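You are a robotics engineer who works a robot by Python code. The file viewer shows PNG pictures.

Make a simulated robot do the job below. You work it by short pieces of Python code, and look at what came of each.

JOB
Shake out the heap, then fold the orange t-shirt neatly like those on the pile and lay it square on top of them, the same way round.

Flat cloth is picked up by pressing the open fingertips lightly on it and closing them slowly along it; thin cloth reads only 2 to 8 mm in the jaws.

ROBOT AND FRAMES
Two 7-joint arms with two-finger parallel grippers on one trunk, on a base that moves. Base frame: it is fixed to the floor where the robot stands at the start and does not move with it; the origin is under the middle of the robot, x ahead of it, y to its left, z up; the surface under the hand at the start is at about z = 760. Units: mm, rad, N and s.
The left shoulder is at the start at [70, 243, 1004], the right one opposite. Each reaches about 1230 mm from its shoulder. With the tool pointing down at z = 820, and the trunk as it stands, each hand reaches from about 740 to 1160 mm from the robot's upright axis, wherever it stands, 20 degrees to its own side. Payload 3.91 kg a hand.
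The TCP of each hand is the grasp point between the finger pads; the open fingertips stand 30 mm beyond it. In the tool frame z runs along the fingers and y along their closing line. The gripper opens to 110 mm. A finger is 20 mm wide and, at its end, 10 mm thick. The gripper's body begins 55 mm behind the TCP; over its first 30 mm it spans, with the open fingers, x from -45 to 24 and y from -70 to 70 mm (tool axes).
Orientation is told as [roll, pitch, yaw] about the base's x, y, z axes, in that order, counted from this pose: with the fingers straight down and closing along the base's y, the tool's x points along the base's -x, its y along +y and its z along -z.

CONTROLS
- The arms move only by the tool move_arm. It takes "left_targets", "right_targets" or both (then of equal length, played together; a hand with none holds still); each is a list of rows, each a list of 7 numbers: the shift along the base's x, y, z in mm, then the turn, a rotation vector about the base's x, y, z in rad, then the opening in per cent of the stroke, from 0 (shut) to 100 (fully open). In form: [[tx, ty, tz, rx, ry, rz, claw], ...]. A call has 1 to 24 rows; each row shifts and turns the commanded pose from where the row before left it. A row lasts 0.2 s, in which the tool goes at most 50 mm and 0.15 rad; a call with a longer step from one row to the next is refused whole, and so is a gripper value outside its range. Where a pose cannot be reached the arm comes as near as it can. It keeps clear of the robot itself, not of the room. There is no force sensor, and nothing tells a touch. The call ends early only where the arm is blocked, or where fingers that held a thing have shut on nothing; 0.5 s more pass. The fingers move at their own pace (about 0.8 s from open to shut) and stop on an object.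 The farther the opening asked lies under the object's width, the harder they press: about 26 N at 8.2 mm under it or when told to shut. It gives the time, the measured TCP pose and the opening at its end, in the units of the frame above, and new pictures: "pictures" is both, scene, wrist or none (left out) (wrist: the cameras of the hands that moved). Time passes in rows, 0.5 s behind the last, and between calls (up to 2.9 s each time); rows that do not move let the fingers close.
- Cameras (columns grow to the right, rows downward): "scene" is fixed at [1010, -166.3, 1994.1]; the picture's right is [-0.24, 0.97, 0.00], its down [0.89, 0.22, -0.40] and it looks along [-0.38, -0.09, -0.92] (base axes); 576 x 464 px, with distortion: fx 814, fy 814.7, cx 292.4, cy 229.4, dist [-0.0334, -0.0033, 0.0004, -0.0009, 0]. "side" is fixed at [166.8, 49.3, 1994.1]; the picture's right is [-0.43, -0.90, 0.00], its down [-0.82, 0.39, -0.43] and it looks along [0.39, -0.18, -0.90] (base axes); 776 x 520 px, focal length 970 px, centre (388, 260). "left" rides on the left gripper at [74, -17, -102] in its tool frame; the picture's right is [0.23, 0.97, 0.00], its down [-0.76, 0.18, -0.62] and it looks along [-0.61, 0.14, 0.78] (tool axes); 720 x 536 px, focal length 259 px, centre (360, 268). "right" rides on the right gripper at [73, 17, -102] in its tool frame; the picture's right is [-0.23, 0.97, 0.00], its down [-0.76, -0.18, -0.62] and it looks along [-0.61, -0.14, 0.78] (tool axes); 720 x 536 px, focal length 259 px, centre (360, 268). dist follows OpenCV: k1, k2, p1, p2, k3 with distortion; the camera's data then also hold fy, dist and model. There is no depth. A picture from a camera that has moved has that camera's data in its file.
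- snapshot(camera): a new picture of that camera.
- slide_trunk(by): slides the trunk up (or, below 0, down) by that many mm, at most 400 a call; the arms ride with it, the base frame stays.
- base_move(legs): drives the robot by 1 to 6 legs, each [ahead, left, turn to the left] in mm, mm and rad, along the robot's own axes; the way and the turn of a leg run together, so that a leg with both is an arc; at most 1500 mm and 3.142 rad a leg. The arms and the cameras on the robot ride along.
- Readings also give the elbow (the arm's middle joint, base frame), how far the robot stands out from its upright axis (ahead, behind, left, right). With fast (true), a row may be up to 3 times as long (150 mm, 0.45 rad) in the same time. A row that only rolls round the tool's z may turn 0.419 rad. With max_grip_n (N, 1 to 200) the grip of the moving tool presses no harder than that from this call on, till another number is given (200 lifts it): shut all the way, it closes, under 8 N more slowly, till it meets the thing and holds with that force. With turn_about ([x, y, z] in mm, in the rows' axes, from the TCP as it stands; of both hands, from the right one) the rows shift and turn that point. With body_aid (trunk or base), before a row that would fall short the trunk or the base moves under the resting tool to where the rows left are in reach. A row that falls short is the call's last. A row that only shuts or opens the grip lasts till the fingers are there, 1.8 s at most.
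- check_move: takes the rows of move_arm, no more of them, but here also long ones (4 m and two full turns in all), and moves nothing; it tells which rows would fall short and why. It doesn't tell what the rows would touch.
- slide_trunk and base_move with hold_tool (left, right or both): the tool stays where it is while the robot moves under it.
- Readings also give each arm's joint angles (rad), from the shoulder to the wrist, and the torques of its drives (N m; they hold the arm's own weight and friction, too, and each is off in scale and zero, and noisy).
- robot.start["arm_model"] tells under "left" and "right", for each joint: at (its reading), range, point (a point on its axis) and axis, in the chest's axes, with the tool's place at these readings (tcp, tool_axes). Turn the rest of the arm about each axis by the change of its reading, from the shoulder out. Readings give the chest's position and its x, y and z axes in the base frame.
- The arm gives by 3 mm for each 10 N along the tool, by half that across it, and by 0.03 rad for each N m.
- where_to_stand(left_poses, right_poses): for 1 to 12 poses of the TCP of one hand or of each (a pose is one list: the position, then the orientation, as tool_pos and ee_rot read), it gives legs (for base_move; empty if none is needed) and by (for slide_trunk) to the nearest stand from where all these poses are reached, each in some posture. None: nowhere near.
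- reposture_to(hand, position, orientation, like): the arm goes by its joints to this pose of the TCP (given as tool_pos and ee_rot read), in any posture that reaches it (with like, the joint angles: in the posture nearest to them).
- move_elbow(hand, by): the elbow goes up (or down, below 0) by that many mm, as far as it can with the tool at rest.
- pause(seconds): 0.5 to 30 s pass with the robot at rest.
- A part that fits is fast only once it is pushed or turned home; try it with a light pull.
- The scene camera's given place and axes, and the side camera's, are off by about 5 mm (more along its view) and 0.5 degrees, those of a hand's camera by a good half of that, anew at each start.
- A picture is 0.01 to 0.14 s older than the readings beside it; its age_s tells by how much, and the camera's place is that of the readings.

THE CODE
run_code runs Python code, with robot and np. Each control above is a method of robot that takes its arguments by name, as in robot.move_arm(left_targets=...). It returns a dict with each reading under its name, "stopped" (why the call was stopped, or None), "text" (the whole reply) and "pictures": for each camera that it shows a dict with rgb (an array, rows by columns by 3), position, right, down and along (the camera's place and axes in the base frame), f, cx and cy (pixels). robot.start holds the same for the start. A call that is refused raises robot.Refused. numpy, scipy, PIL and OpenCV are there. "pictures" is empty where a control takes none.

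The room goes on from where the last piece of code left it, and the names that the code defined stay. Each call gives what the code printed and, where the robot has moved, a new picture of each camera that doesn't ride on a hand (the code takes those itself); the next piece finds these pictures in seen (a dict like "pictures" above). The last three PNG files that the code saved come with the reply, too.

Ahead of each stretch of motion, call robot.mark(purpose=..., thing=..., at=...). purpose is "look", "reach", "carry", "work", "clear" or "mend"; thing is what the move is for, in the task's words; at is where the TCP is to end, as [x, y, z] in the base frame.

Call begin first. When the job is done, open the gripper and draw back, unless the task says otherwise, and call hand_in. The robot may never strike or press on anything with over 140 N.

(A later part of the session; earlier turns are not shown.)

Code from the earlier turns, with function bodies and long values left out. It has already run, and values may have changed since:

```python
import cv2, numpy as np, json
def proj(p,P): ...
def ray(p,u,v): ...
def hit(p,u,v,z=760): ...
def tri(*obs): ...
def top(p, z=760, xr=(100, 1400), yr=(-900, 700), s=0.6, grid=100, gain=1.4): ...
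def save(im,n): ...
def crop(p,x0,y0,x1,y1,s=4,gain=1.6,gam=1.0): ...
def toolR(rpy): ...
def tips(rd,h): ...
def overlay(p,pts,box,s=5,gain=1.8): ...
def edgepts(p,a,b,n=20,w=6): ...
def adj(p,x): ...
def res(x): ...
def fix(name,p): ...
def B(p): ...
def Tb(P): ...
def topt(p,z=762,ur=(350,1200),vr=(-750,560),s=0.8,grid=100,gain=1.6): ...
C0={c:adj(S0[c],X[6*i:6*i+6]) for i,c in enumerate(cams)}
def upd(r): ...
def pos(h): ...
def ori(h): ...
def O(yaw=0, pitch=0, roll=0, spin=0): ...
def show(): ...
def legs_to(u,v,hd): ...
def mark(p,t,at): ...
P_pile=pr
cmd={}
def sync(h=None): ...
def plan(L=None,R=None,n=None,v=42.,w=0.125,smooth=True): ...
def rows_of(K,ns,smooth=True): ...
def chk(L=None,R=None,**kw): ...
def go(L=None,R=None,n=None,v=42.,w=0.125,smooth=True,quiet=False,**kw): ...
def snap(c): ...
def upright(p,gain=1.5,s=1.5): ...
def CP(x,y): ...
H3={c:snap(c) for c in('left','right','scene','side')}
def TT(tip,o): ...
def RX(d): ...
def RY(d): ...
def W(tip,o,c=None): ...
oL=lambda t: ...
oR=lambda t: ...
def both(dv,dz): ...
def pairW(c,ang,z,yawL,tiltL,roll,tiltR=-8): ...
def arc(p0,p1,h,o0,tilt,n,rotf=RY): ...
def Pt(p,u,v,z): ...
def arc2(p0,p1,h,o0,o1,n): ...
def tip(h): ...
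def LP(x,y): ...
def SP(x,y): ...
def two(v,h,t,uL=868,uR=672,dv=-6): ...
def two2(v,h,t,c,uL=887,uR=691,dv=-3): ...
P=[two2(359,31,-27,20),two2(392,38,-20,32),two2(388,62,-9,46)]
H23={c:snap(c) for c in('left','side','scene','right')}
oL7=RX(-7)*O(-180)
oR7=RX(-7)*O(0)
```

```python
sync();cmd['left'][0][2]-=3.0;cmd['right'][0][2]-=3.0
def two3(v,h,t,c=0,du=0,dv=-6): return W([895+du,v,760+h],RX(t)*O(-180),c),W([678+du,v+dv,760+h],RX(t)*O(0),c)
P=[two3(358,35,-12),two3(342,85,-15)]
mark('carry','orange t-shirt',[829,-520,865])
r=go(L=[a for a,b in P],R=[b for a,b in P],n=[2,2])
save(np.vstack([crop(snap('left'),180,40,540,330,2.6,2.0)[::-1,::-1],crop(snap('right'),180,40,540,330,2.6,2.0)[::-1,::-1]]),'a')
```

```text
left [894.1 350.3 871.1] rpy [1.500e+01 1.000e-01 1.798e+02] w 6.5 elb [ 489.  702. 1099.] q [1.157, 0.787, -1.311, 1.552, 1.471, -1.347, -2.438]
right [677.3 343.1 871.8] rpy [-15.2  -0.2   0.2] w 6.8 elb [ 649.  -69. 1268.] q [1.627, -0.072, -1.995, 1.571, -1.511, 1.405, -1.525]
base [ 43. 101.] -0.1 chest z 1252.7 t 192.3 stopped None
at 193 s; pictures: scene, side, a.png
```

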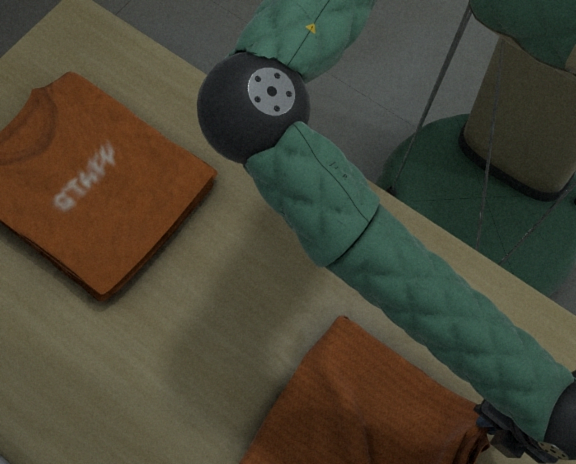

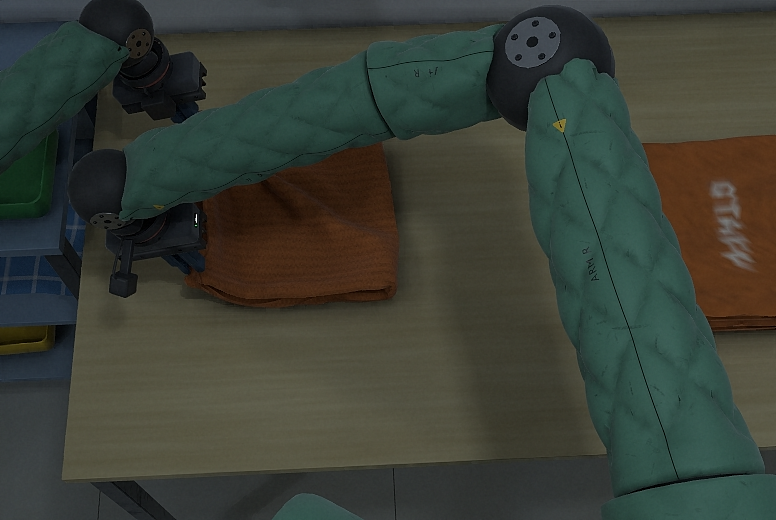

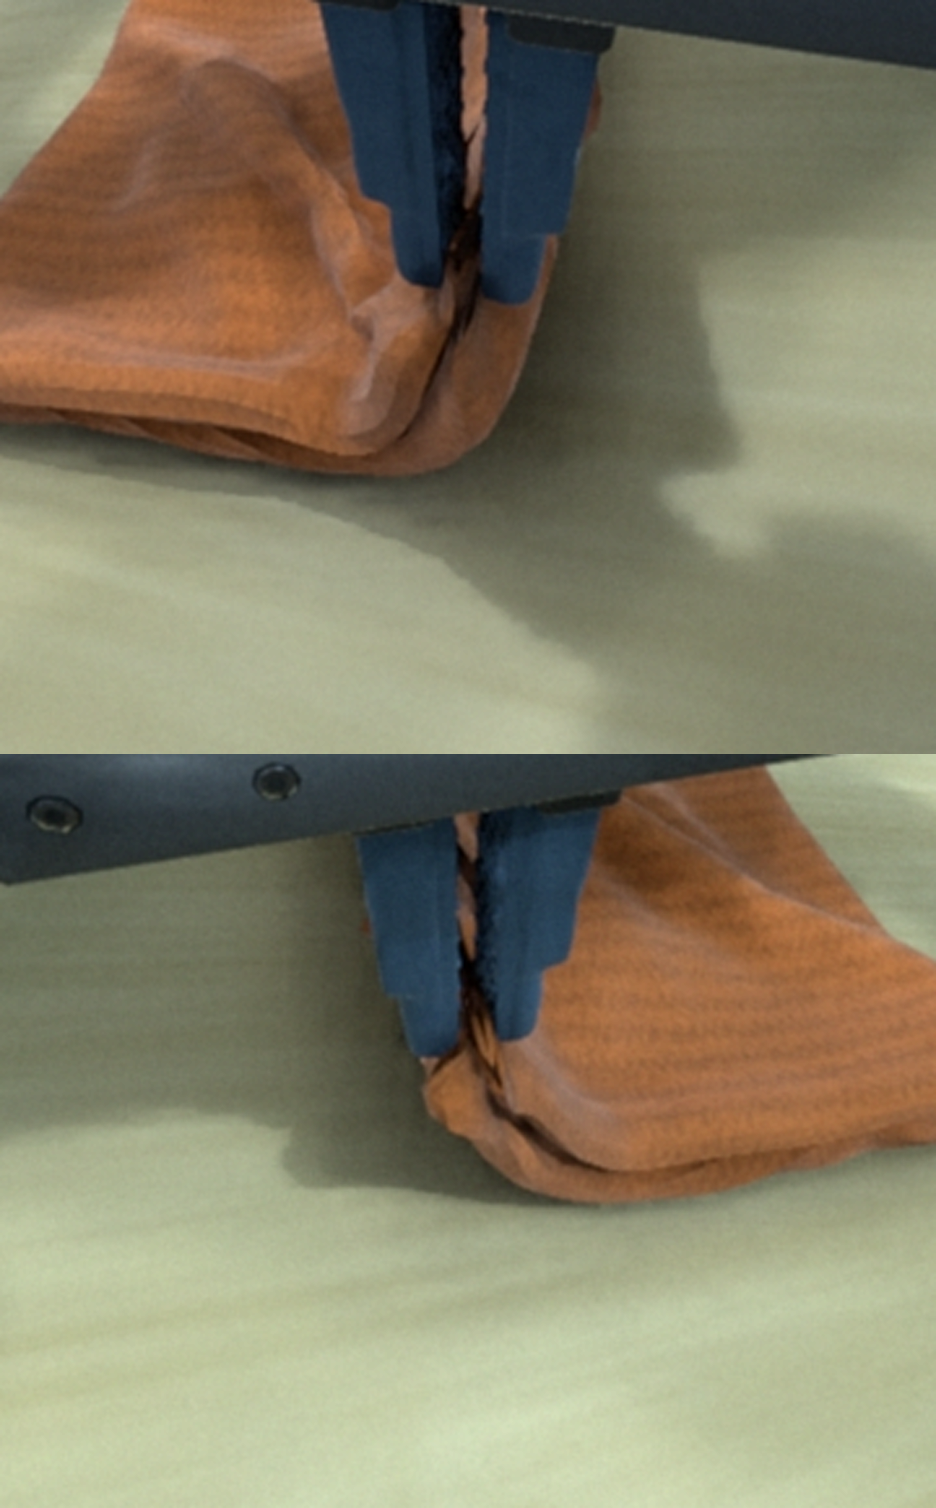

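```python
P=[two3(300,172,-14,0,-8),two3(238,245,-10,0,-25),two3(190,290,-5,0,-45),two3(170,345,0,0,-60),two3(166,410,0,0,-65)]
c=chk(L=[a for a,b in P],R=[b for a,b in P],n=[3,3,3,3,3])
if 'every row' in c['text']:
    r=go(L=[a for a,b in P],R=[b for a,b in P],n=[3,3,3,3,3])
print('cabinet foot',[Tb(hit(H3['left'],720-x/1.5,536-y/1.5,0)).round() for x,y in((670,420),(885,458))])
H24={c:snap(c) for c in('left','side','scene','right')}
save(np.vstack([upright(H24['left'],s=1.3),upright(H24['right'],s=1.3)]),'b')
```

```text
check 15 [3, 3, 3, 3, 3] every row is in reach
left [ 829.7  166.3 1198.7] rpy [1.0e-01 0.0e+00 1.8e+02] w 6.5 elb [ 591.  597. 1280.] q [1.607, 0.553, -1.349, 1.709, 1.627, -1.799, -1.976]
right [ 611.8  159.4 1198.6] rpy [0.  0.  0.1] w 6.8 elb [ 578. -339. 1448.] q [1.974, 0.442, -1.695, 2.089, -1.237, 1.44, -1.539]
base [ 43. 101.] -0.1 chest z 1253.3 t 197.0 stopped None
cabinet foot [array([  173., -1529.,     0.]), array([-1019., -1531.,     0.])]
at 198 s; pictures: scene, side, b.png
```

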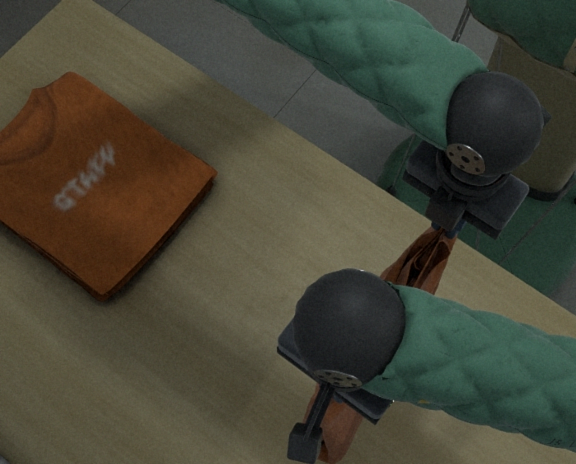

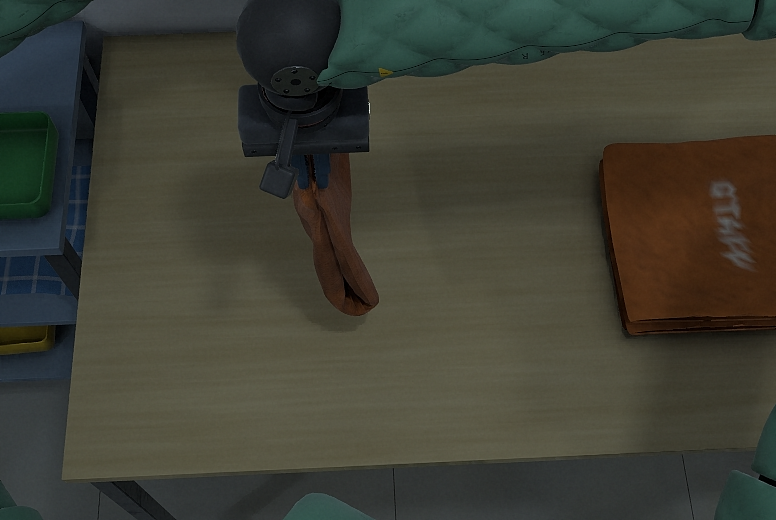

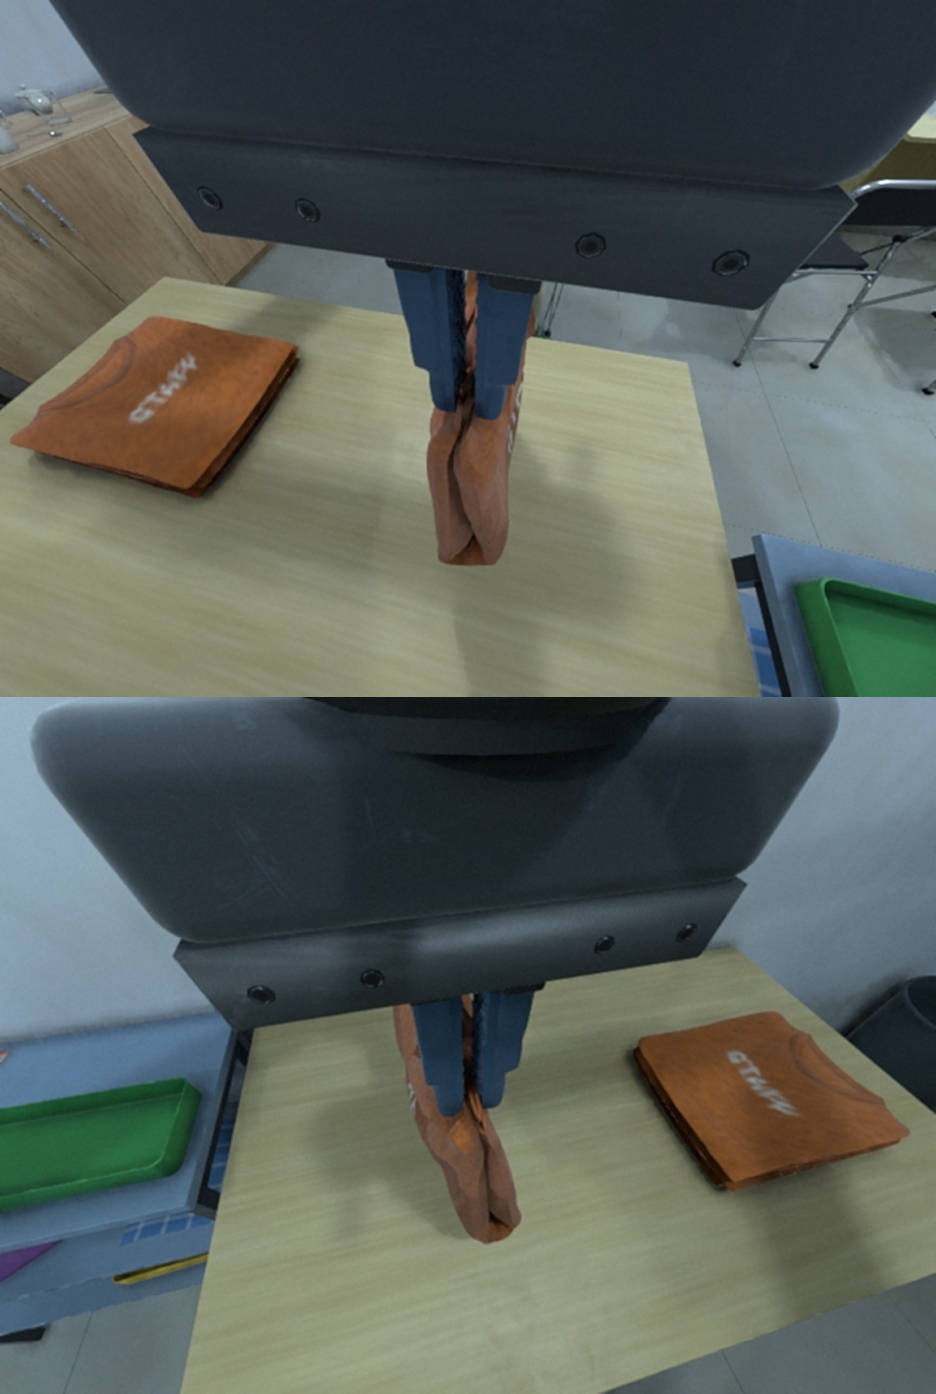

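```python
def UL(c,x,y,off=0): return (H24[c],720-x/1.3-.5,536-(y-off)/1.3-.5)
for n,o in {'near bottom':((H24['side'],356,315),UL('right',495,1241,697)),'far bottom':(UL('left',468,564),(H24['scene'],328,463))}.items():
    Xc,e=tri(*o);print(n,Tb(Xc).round(),np.round(e,1))
ims=[topt(p,z,(560,890),(-600,-190),1.3,50,1.8) for z in(818,) for p in (P_pile,H24['scene'],H24['side'],H24['left'],H24['right'],C0['right'])]
save(np.vstack([np.hstack(ims[:2]),np.hstack(ims[2:4]),np.hstack(ims[4:])]),'a')
```

```text
near bottom [595. 129. 854.] [3. 3.]
far bottom [823. 178. 572.] [12.8 12.8]
at 198 s; pictures: a.png
```

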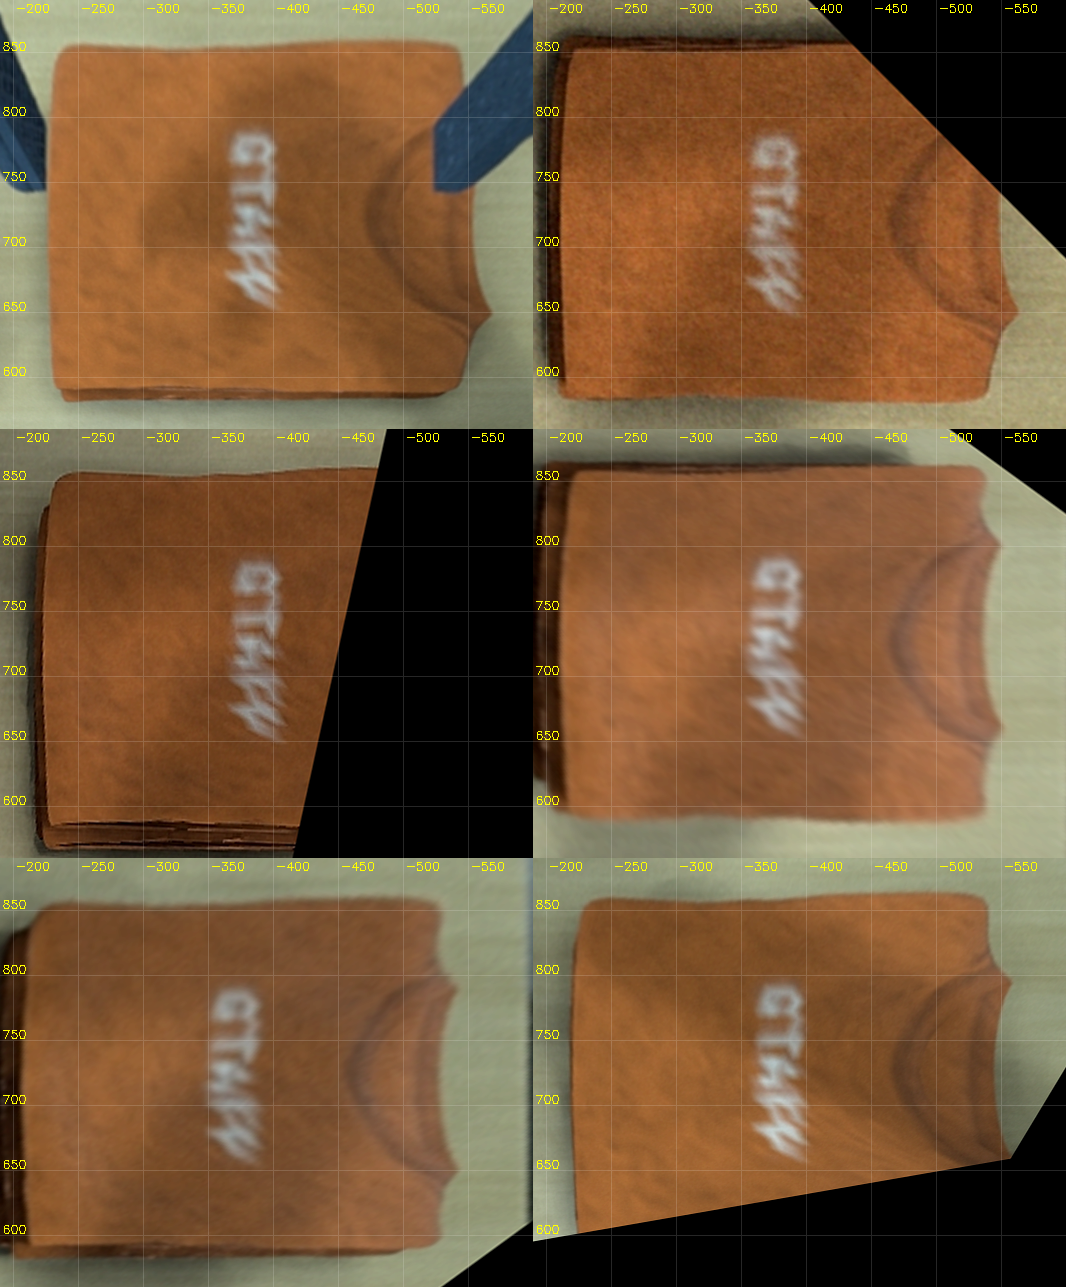

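```python
mark('carry','orange t-shirt',[830,-515,868])
r=upd(robot.base_move(legs=[[0,-378,0]]));sync();show()
H25={c:snap(c) for c in('left','side','scene','right')}
save(np.vstack([upright(H25['left'],s=1.3),upright(H25['right'],s=1.3)]),'b')
```

```text
left [ 829.6 -210.4 1198.5] rpy [  0.2   0.  179.8] w 6.5 elb [ 592.  220. 1280.] q [1.607, 0.553, -1.349, 1.71, 1.627, -1.799, -1.976]
right [ 612.  -216.6 1198.3] rpy [-0.1  0.  -0.1] w 6.8 elb [ 576. -717. 1448.] q [1.974, 0.442, -1.695, 2.089, -1.237, 1.44, -1.539]
base [  42. -273.] -0.2 chest z 1253.2 t 200.2 stopped None
at 201 s; pictures: scene, side, b.png
```

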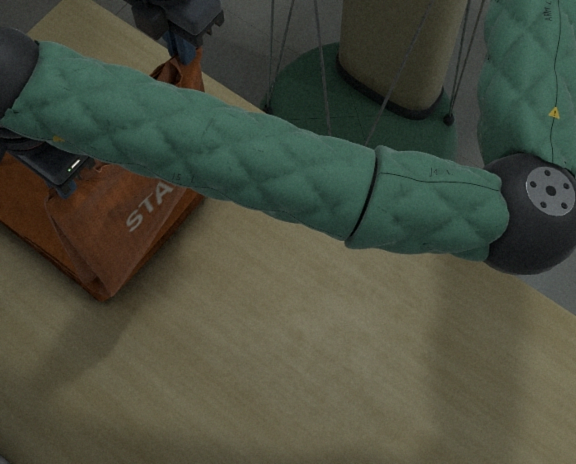

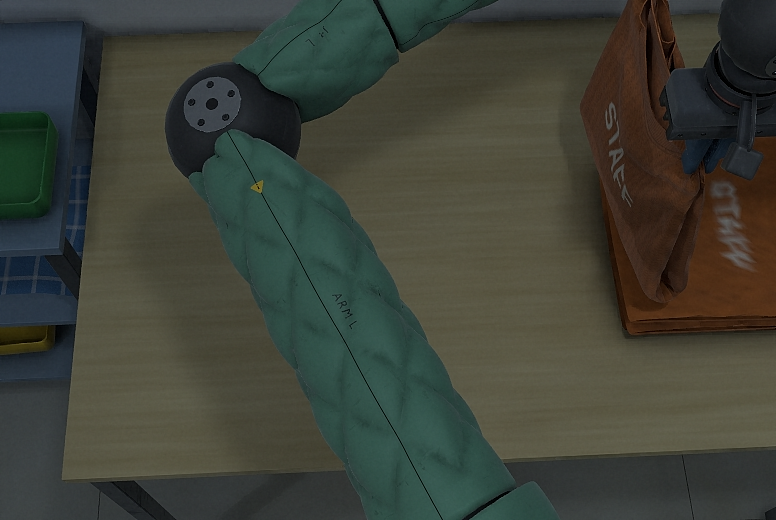

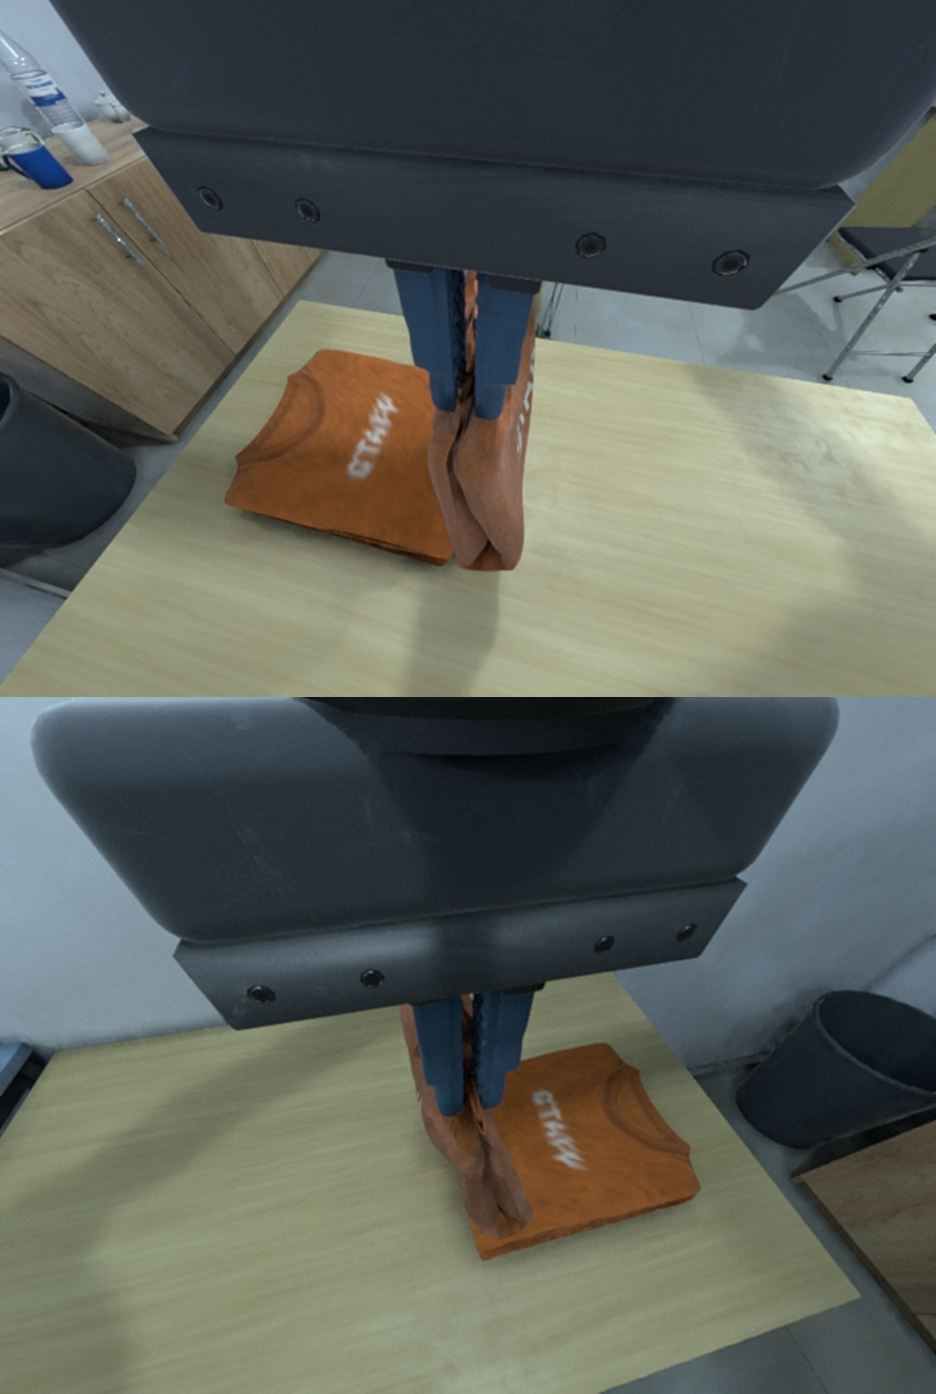

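```python
H25={c:snap(c) for c in('left','side','scene','right')}
save(np.hstack([crop(H25['side'],560,60,740,340,3,2.8),np.pad(crop(H25['scene'],20,130,230,330,3,2.4),((0,240),(0,0),(0,0)))]),'a')
save(np.hstack([crop(H25['left'],280,70,420,250,4,2.0)[::-1,::-1],crop(H25['right'],280,90,420,270,4,2.0)[::-1,::-1]]),'b')
```

```text
at 201 s; pictures: a.png, b.png
```

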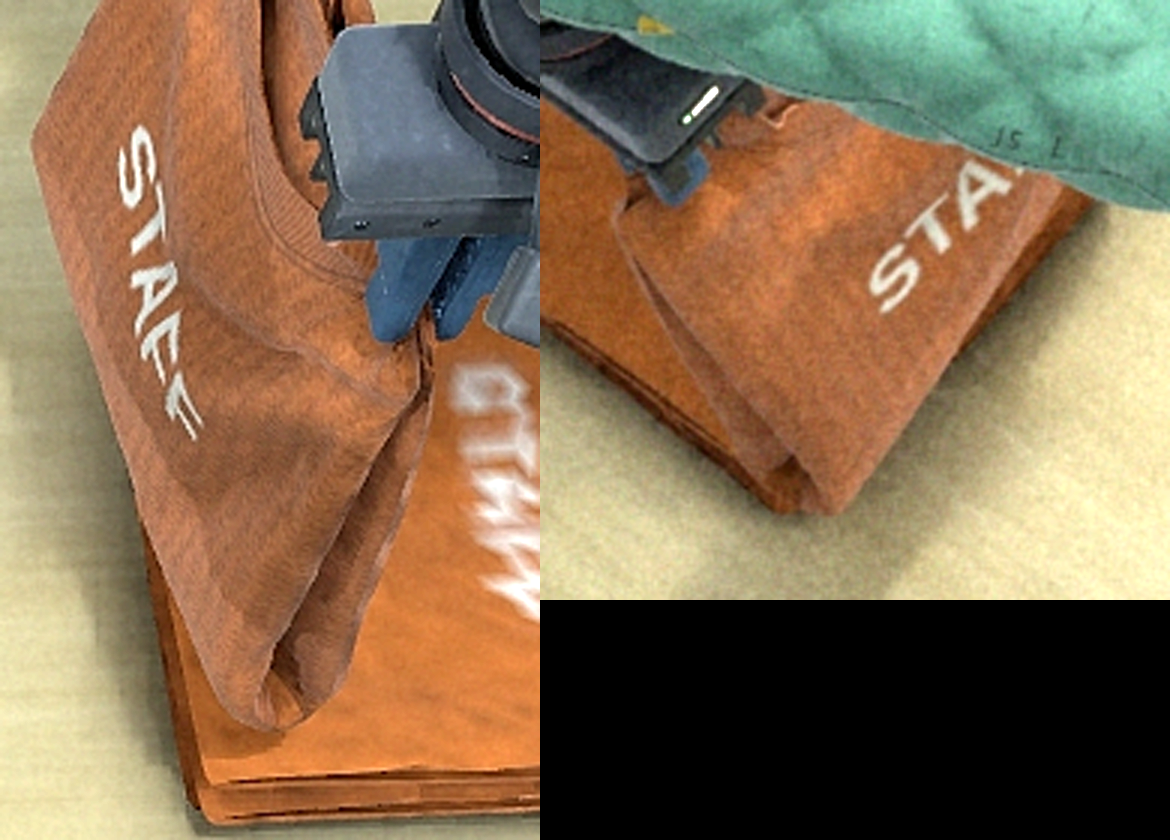

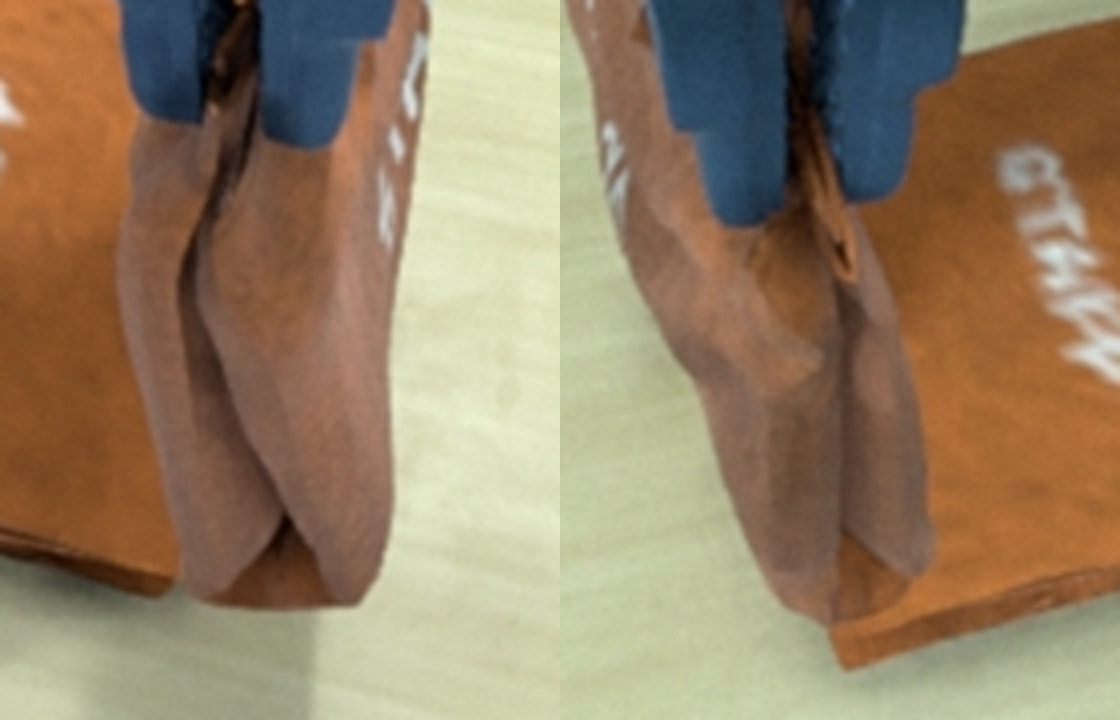

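```python
for n,o in {'far front':((H25['side'],560+33/3,60+142/3),(H25['scene'],20+(835-540)/3,130+513/3),(H25['left'],420-360/4,250-603/4)),
 'near mid':((H25['side'],560+282/3,60+728/3),(H25['right'],420-(850-560)/4,270-620/4)),
 'S':((H25['side'],560+135/3,60+150/3),(H25['scene'],20+(895-540)/3,130+285/3))}.items():
    Xc,e=tri(*o);print(n,Tb(Xc).round(),np.round(e,1))
print([Tb(hit(H25['left'],420-x/4,250-y/4,875)).round() for x,y in((195,600),(280,610),(360,603))],[Tb(hit(H25['right'],420-(x-560)/4,270-y/4,870)).round() for x,y in((785,605),(850,620),(930,560))])
def two4(vL,vR,z,t,c=0,uL=830,uR=613): return W([uL,vL,z],RX(t)*O(-180),c),W([uR,vR,z],RX(t)*O(0),c)
PL=[two4(-245,-200,1135,3),two4(-275,-235,1108,6),two4(-335,-312,1060,12),two4(-405,-397,995,19),two4(-462,-463,925,26),two4(-495,-499,872,32),two4(-506,-511,848,35)]
c=chk(L=[a for a,b in PL],R=[b for a,b in PL],n=[3,2,3,3,3,3,2])
```

```text
far front [ 857. -166.  909.] [5.3 5.  0.7]
near mid [ 584. -235.  895.] [7.5 7.5]
S [ 777. -176. 1019.] [7.3 7.3]
[array([ 866., -219.,  875.]), array([ 862., -190.,  875.]), array([ 854., -163.,  875.])] [array([ 602., -209.,  870.]), array([ 592., -231.,  870.]), array([ 604., -265.,  870.])]
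check 19 [3, 2, 3, 3, 3, 3, 2] every row is in reach
at 201 s; pictures: scene, side
```

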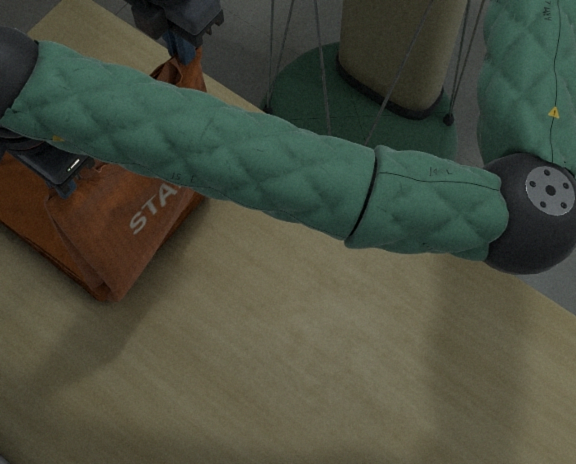

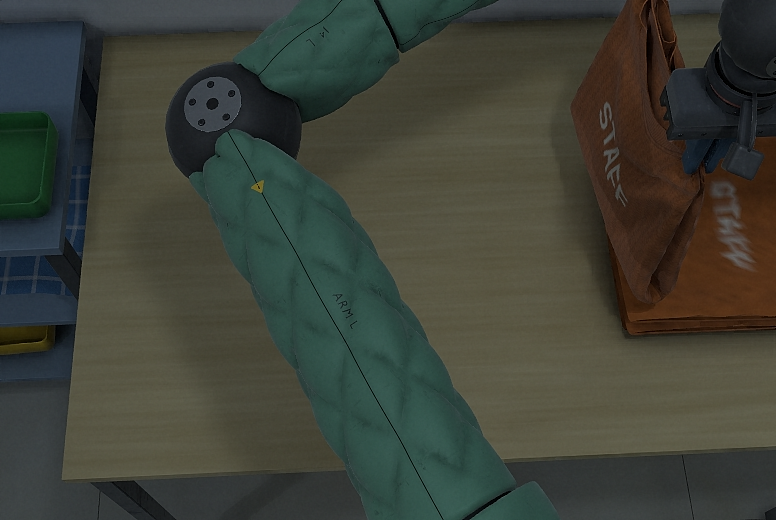

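```python
PL=[two4(-228,-196,1130,2),two4(-246,-212,1096,5),two4(-315,-295,1052,12),two4(-392,-386,992,19),two4(-456,-458,925,26),two4(-492,-497,872,32),two4(-504,-510,848,35)]
c=chk(L=[a for a,b in PL],R=[b for a,b in PL],n=[3,2,4,4,4,3,2])
if 'every row' in c['text']:
    mark('carry','orange t-shirt',PL[-1][0][0])
    r=go(L=[a for a,b in PL],R=[b for a,b in PL],n=[3,2,4,4,4,3,2])
H26={c:snap(c) for c in('left','side','scene','right')}
save(np.vstack([upright(H26['left'],s=1.4),upright(H26['right'],s=1.4)]),'b')
save(np.hstack([topt(H26[k],835,(540,900),(-600,-170),1.5,50,2.0) for k in('scene','side')]),'a')
```

```text
check 22 [3, 2, 4, 4, 4, 3, 2] every row is in reach
left [ 829.9 -523.5  872. ] rpy [ -34.9    0.  -179.9] w 6.5 elb [ 626. -188. 1183.] q [1.457, -0.225, -1.883, 0.995, 1.429, -1.84, -1.902]
right [ 612.9 -530.   872.7] rpy [35.1  0.2 -0.2] w 6.8 elb [  327. -1012.  1212.] q [1.433, 1.216, -1.89, 2.175, -1.431, 0.749, -2.379]
base [  42. -273.] -0.2 chest z 1253.2 t 207.0 stopped None
at 207 s; pictures: scene, side, b.png, a.png
```

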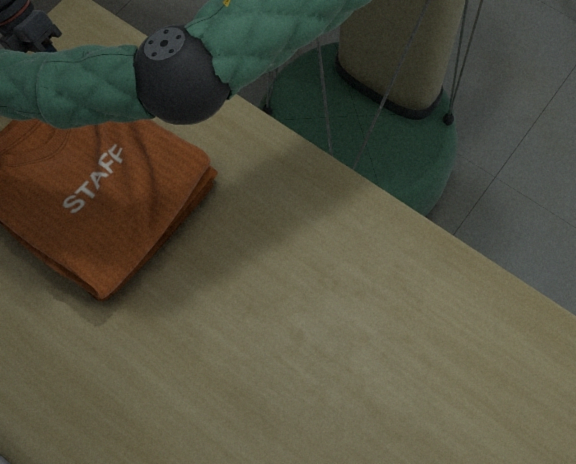

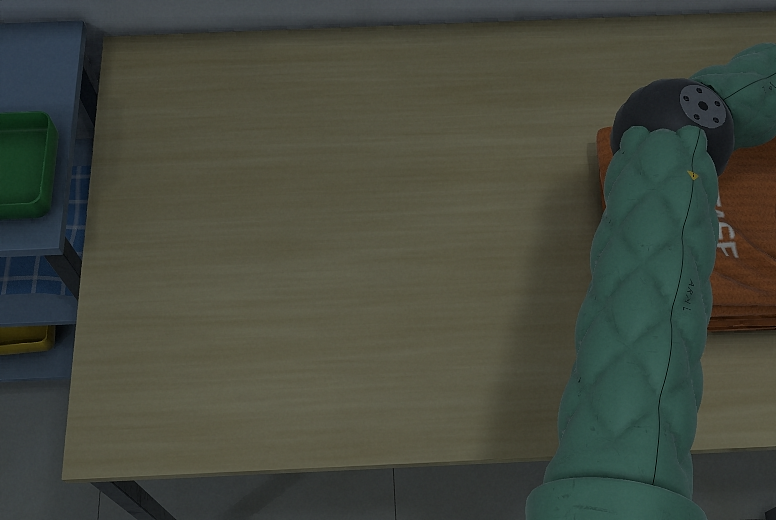

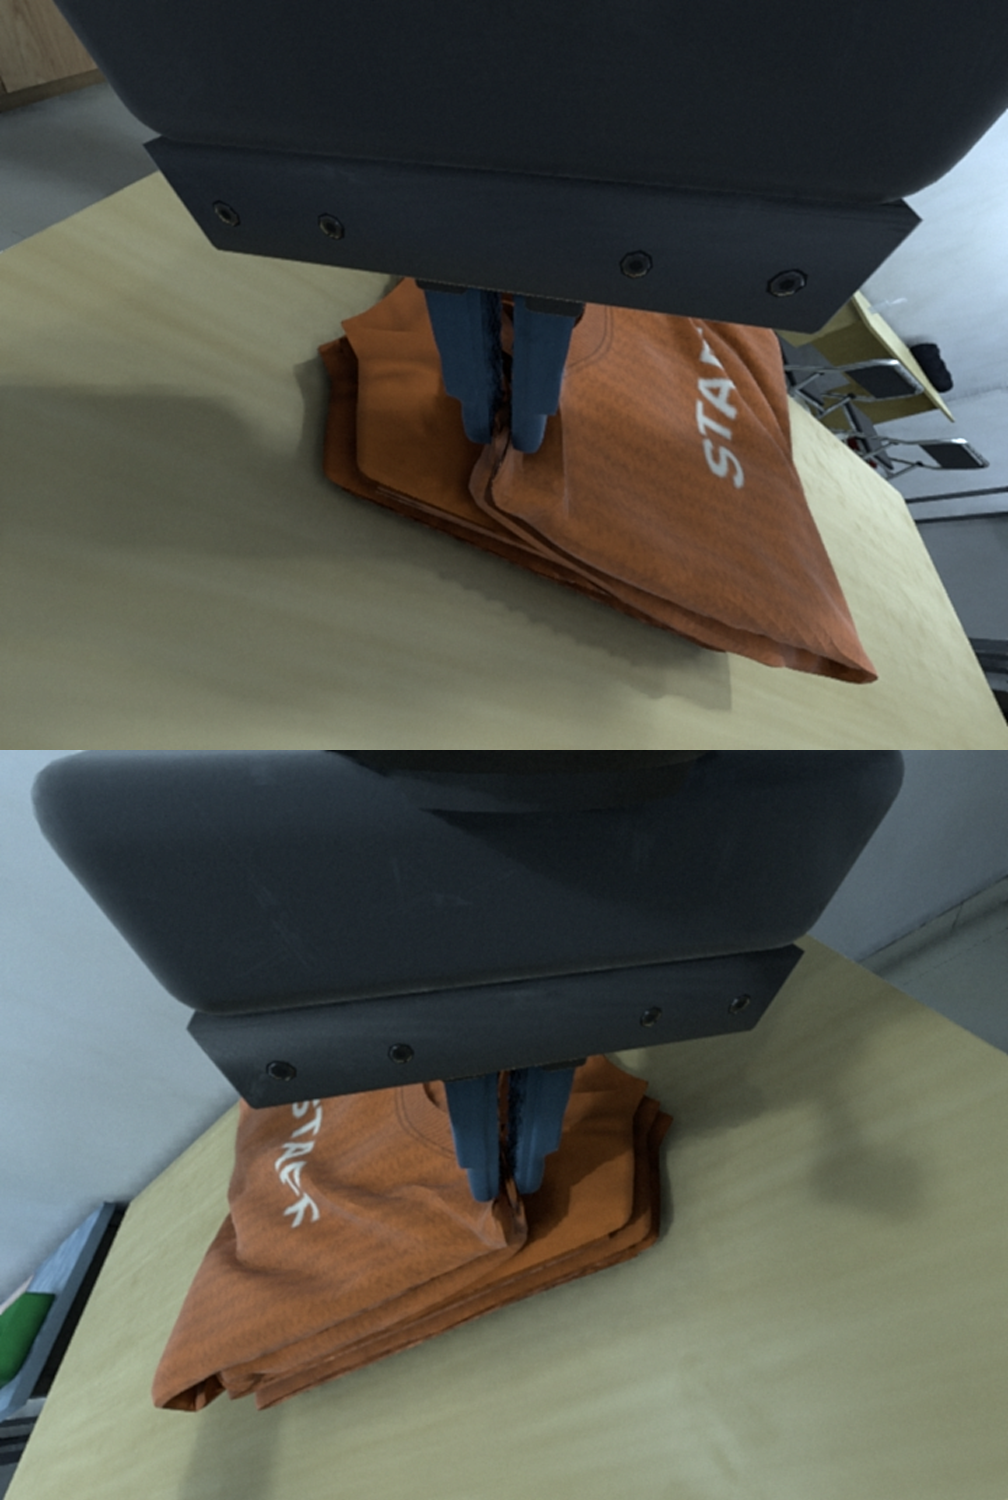

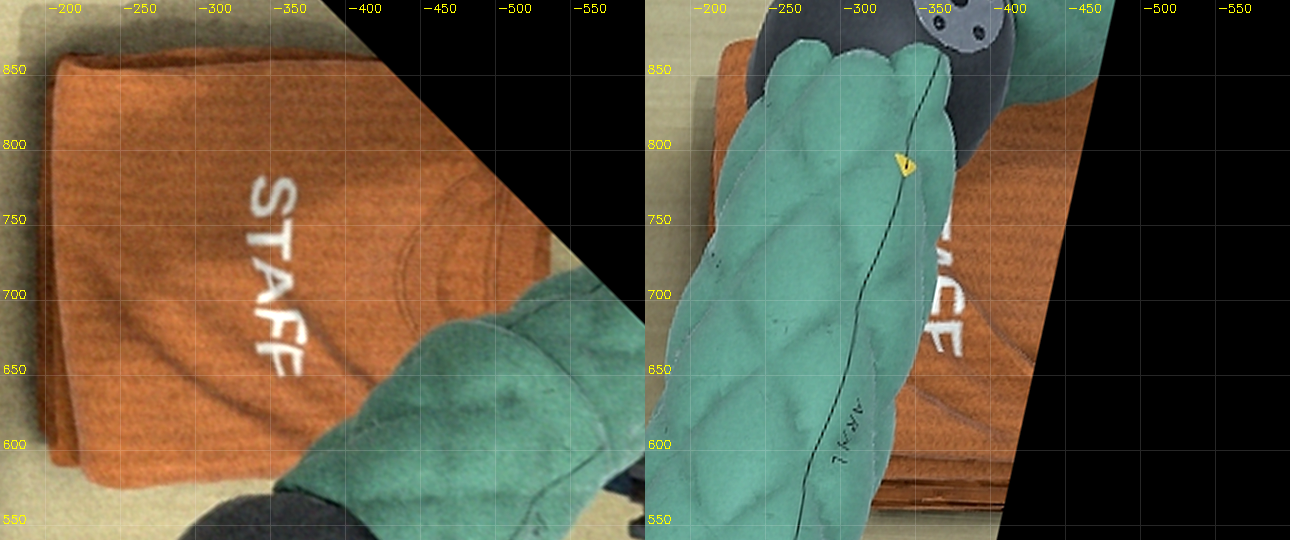

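```python
a,b=two4(-523,-514,843,35)
mark('carry','orange t-shirt',a[0])
r=go(L=[a],R=[b],n=[3])
H26={c:snap(c) for c in('left','side','scene','right')}
save(np.vstack([upright(H26['left'],s=1.4),upright(H26['right'],s=1.4)]),'b')
save(np.hstack([topt(H26[k],835,(540,900),(-600,-170),1.5,50,2.0) for k in('scene','side')]),'a')
```

```text
left [ 829.9 -542.1  867. ] rpy [ -35.     0.  -179.9] w 6.8 elb [ 618. -210. 1176.] q [1.442, -0.269, -1.883, 0.932, 1.421, -1.841, -1.922]
right [ 613.5 -533.4  867.4] rpy [35.1  0.2 -0.2] w 6.8 elb [  326. -1012.  1210.] q [1.424, 1.216, -1.89, 2.166, -1.429, 0.745, -2.393]
base [  42. -273.] -0.2 chest z 1253.2 t 208.4 stopped None
at 209 s; pictures: scene, side, b.png, a.png
```

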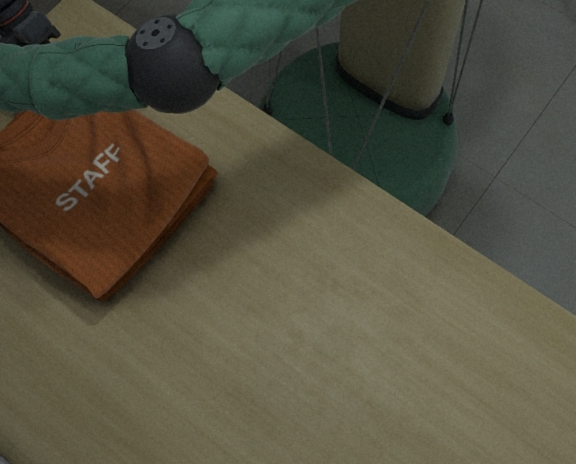

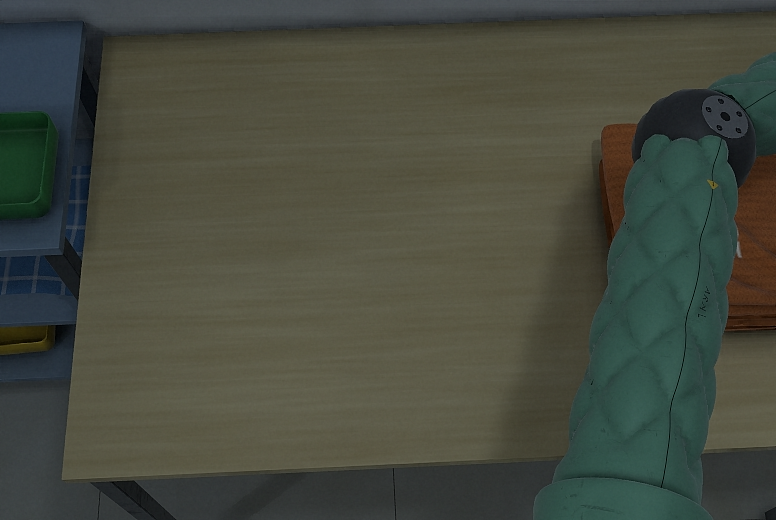

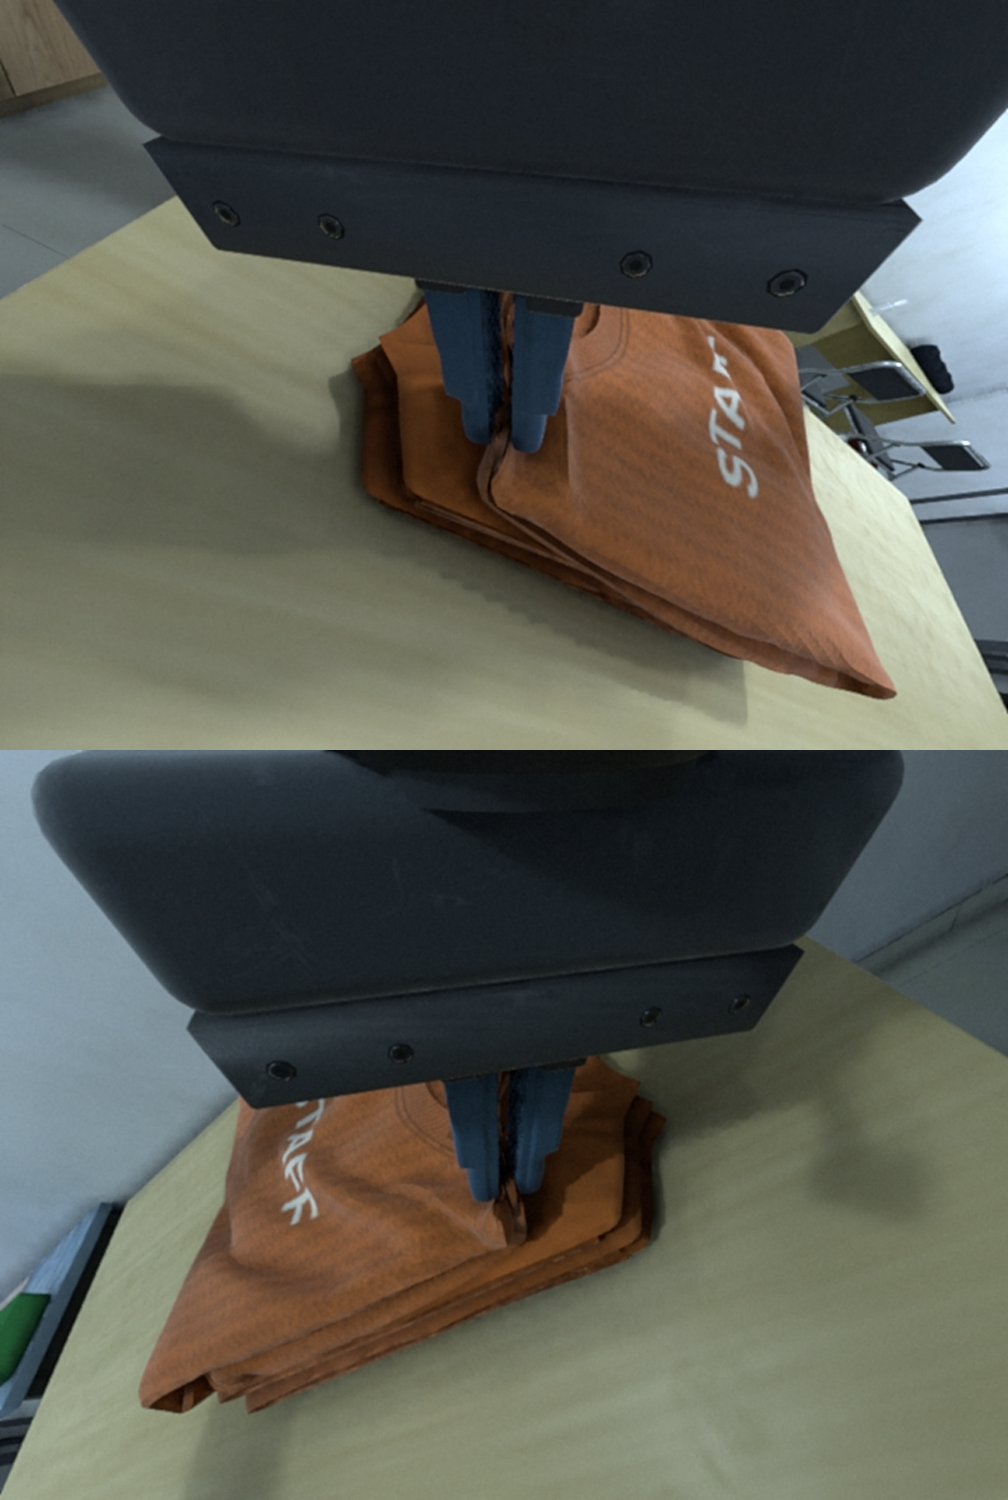

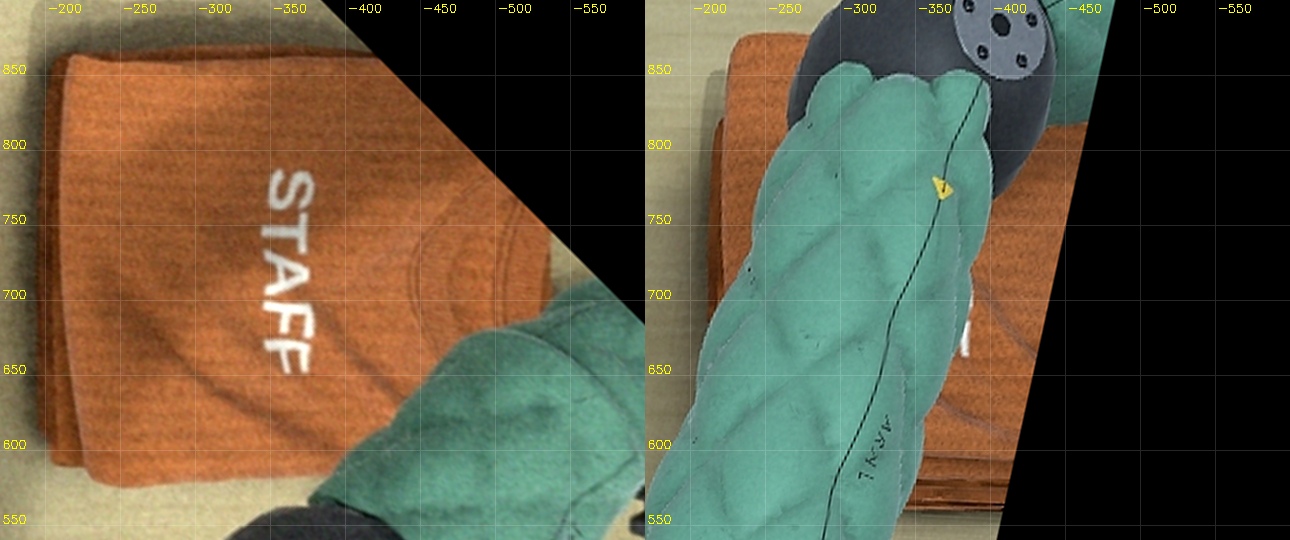

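```python
PR=[two4(-523,-514,843,35,20,827,610),two4(-548,-540,848,30,22,827,610),two4(-580,-575,862,22,26,827,610),two4(-570,-575,930,8,50,830,605),two4(-520,-545,990,0,80,835,595)]
c=chk(L=[a for a,b in PR],R=[b for a,b in PR],n=[2,2,2,3,3])
if 'every row' in c['text']:
    mark('clear','orange t-shirt',PR[-1][0][0])
    r=go(L=[a for a,b in PR],R=[b for a,b in PR],n=[2,2,2,3,3],smooth=False)
H27={c:snap(c) for c in('left','side','scene','right')}
save(np.vstack([upright(H27['left'],s=1.4),upright(H27['right'],s=1.4)]),'b')
save(np.hstack([topt(H27[k],838,(540,900),(-600,-170),1.5,50,2.0) for k in('left','right')]),'a')
```

```text
check 12 [2, 2, 2, 3, 3] every row is in reach
left [ 834.1 -521.2 1019.9] rpy [-4.0e-01  1.0e-01  1.8e+02] w 87.5 elb [ 654.  -46. 1232.] q [1.525, 0.044, -1.581, 1.344, 1.518, -1.548, -1.84]
right [ 596.  -545.8 1020. ] rpy [0.2 0.  0. ] w 87.8 elb [ 373. -990. 1292.] q [1.742, 1.124, -1.859, 2.34, -1.62, 1.421, -1.934]
base [  42. -273.] -0.2 chest z 1256.0 t 212.2 stopped None
at 212 s; pictures: scene, side, b.png, a.png
```

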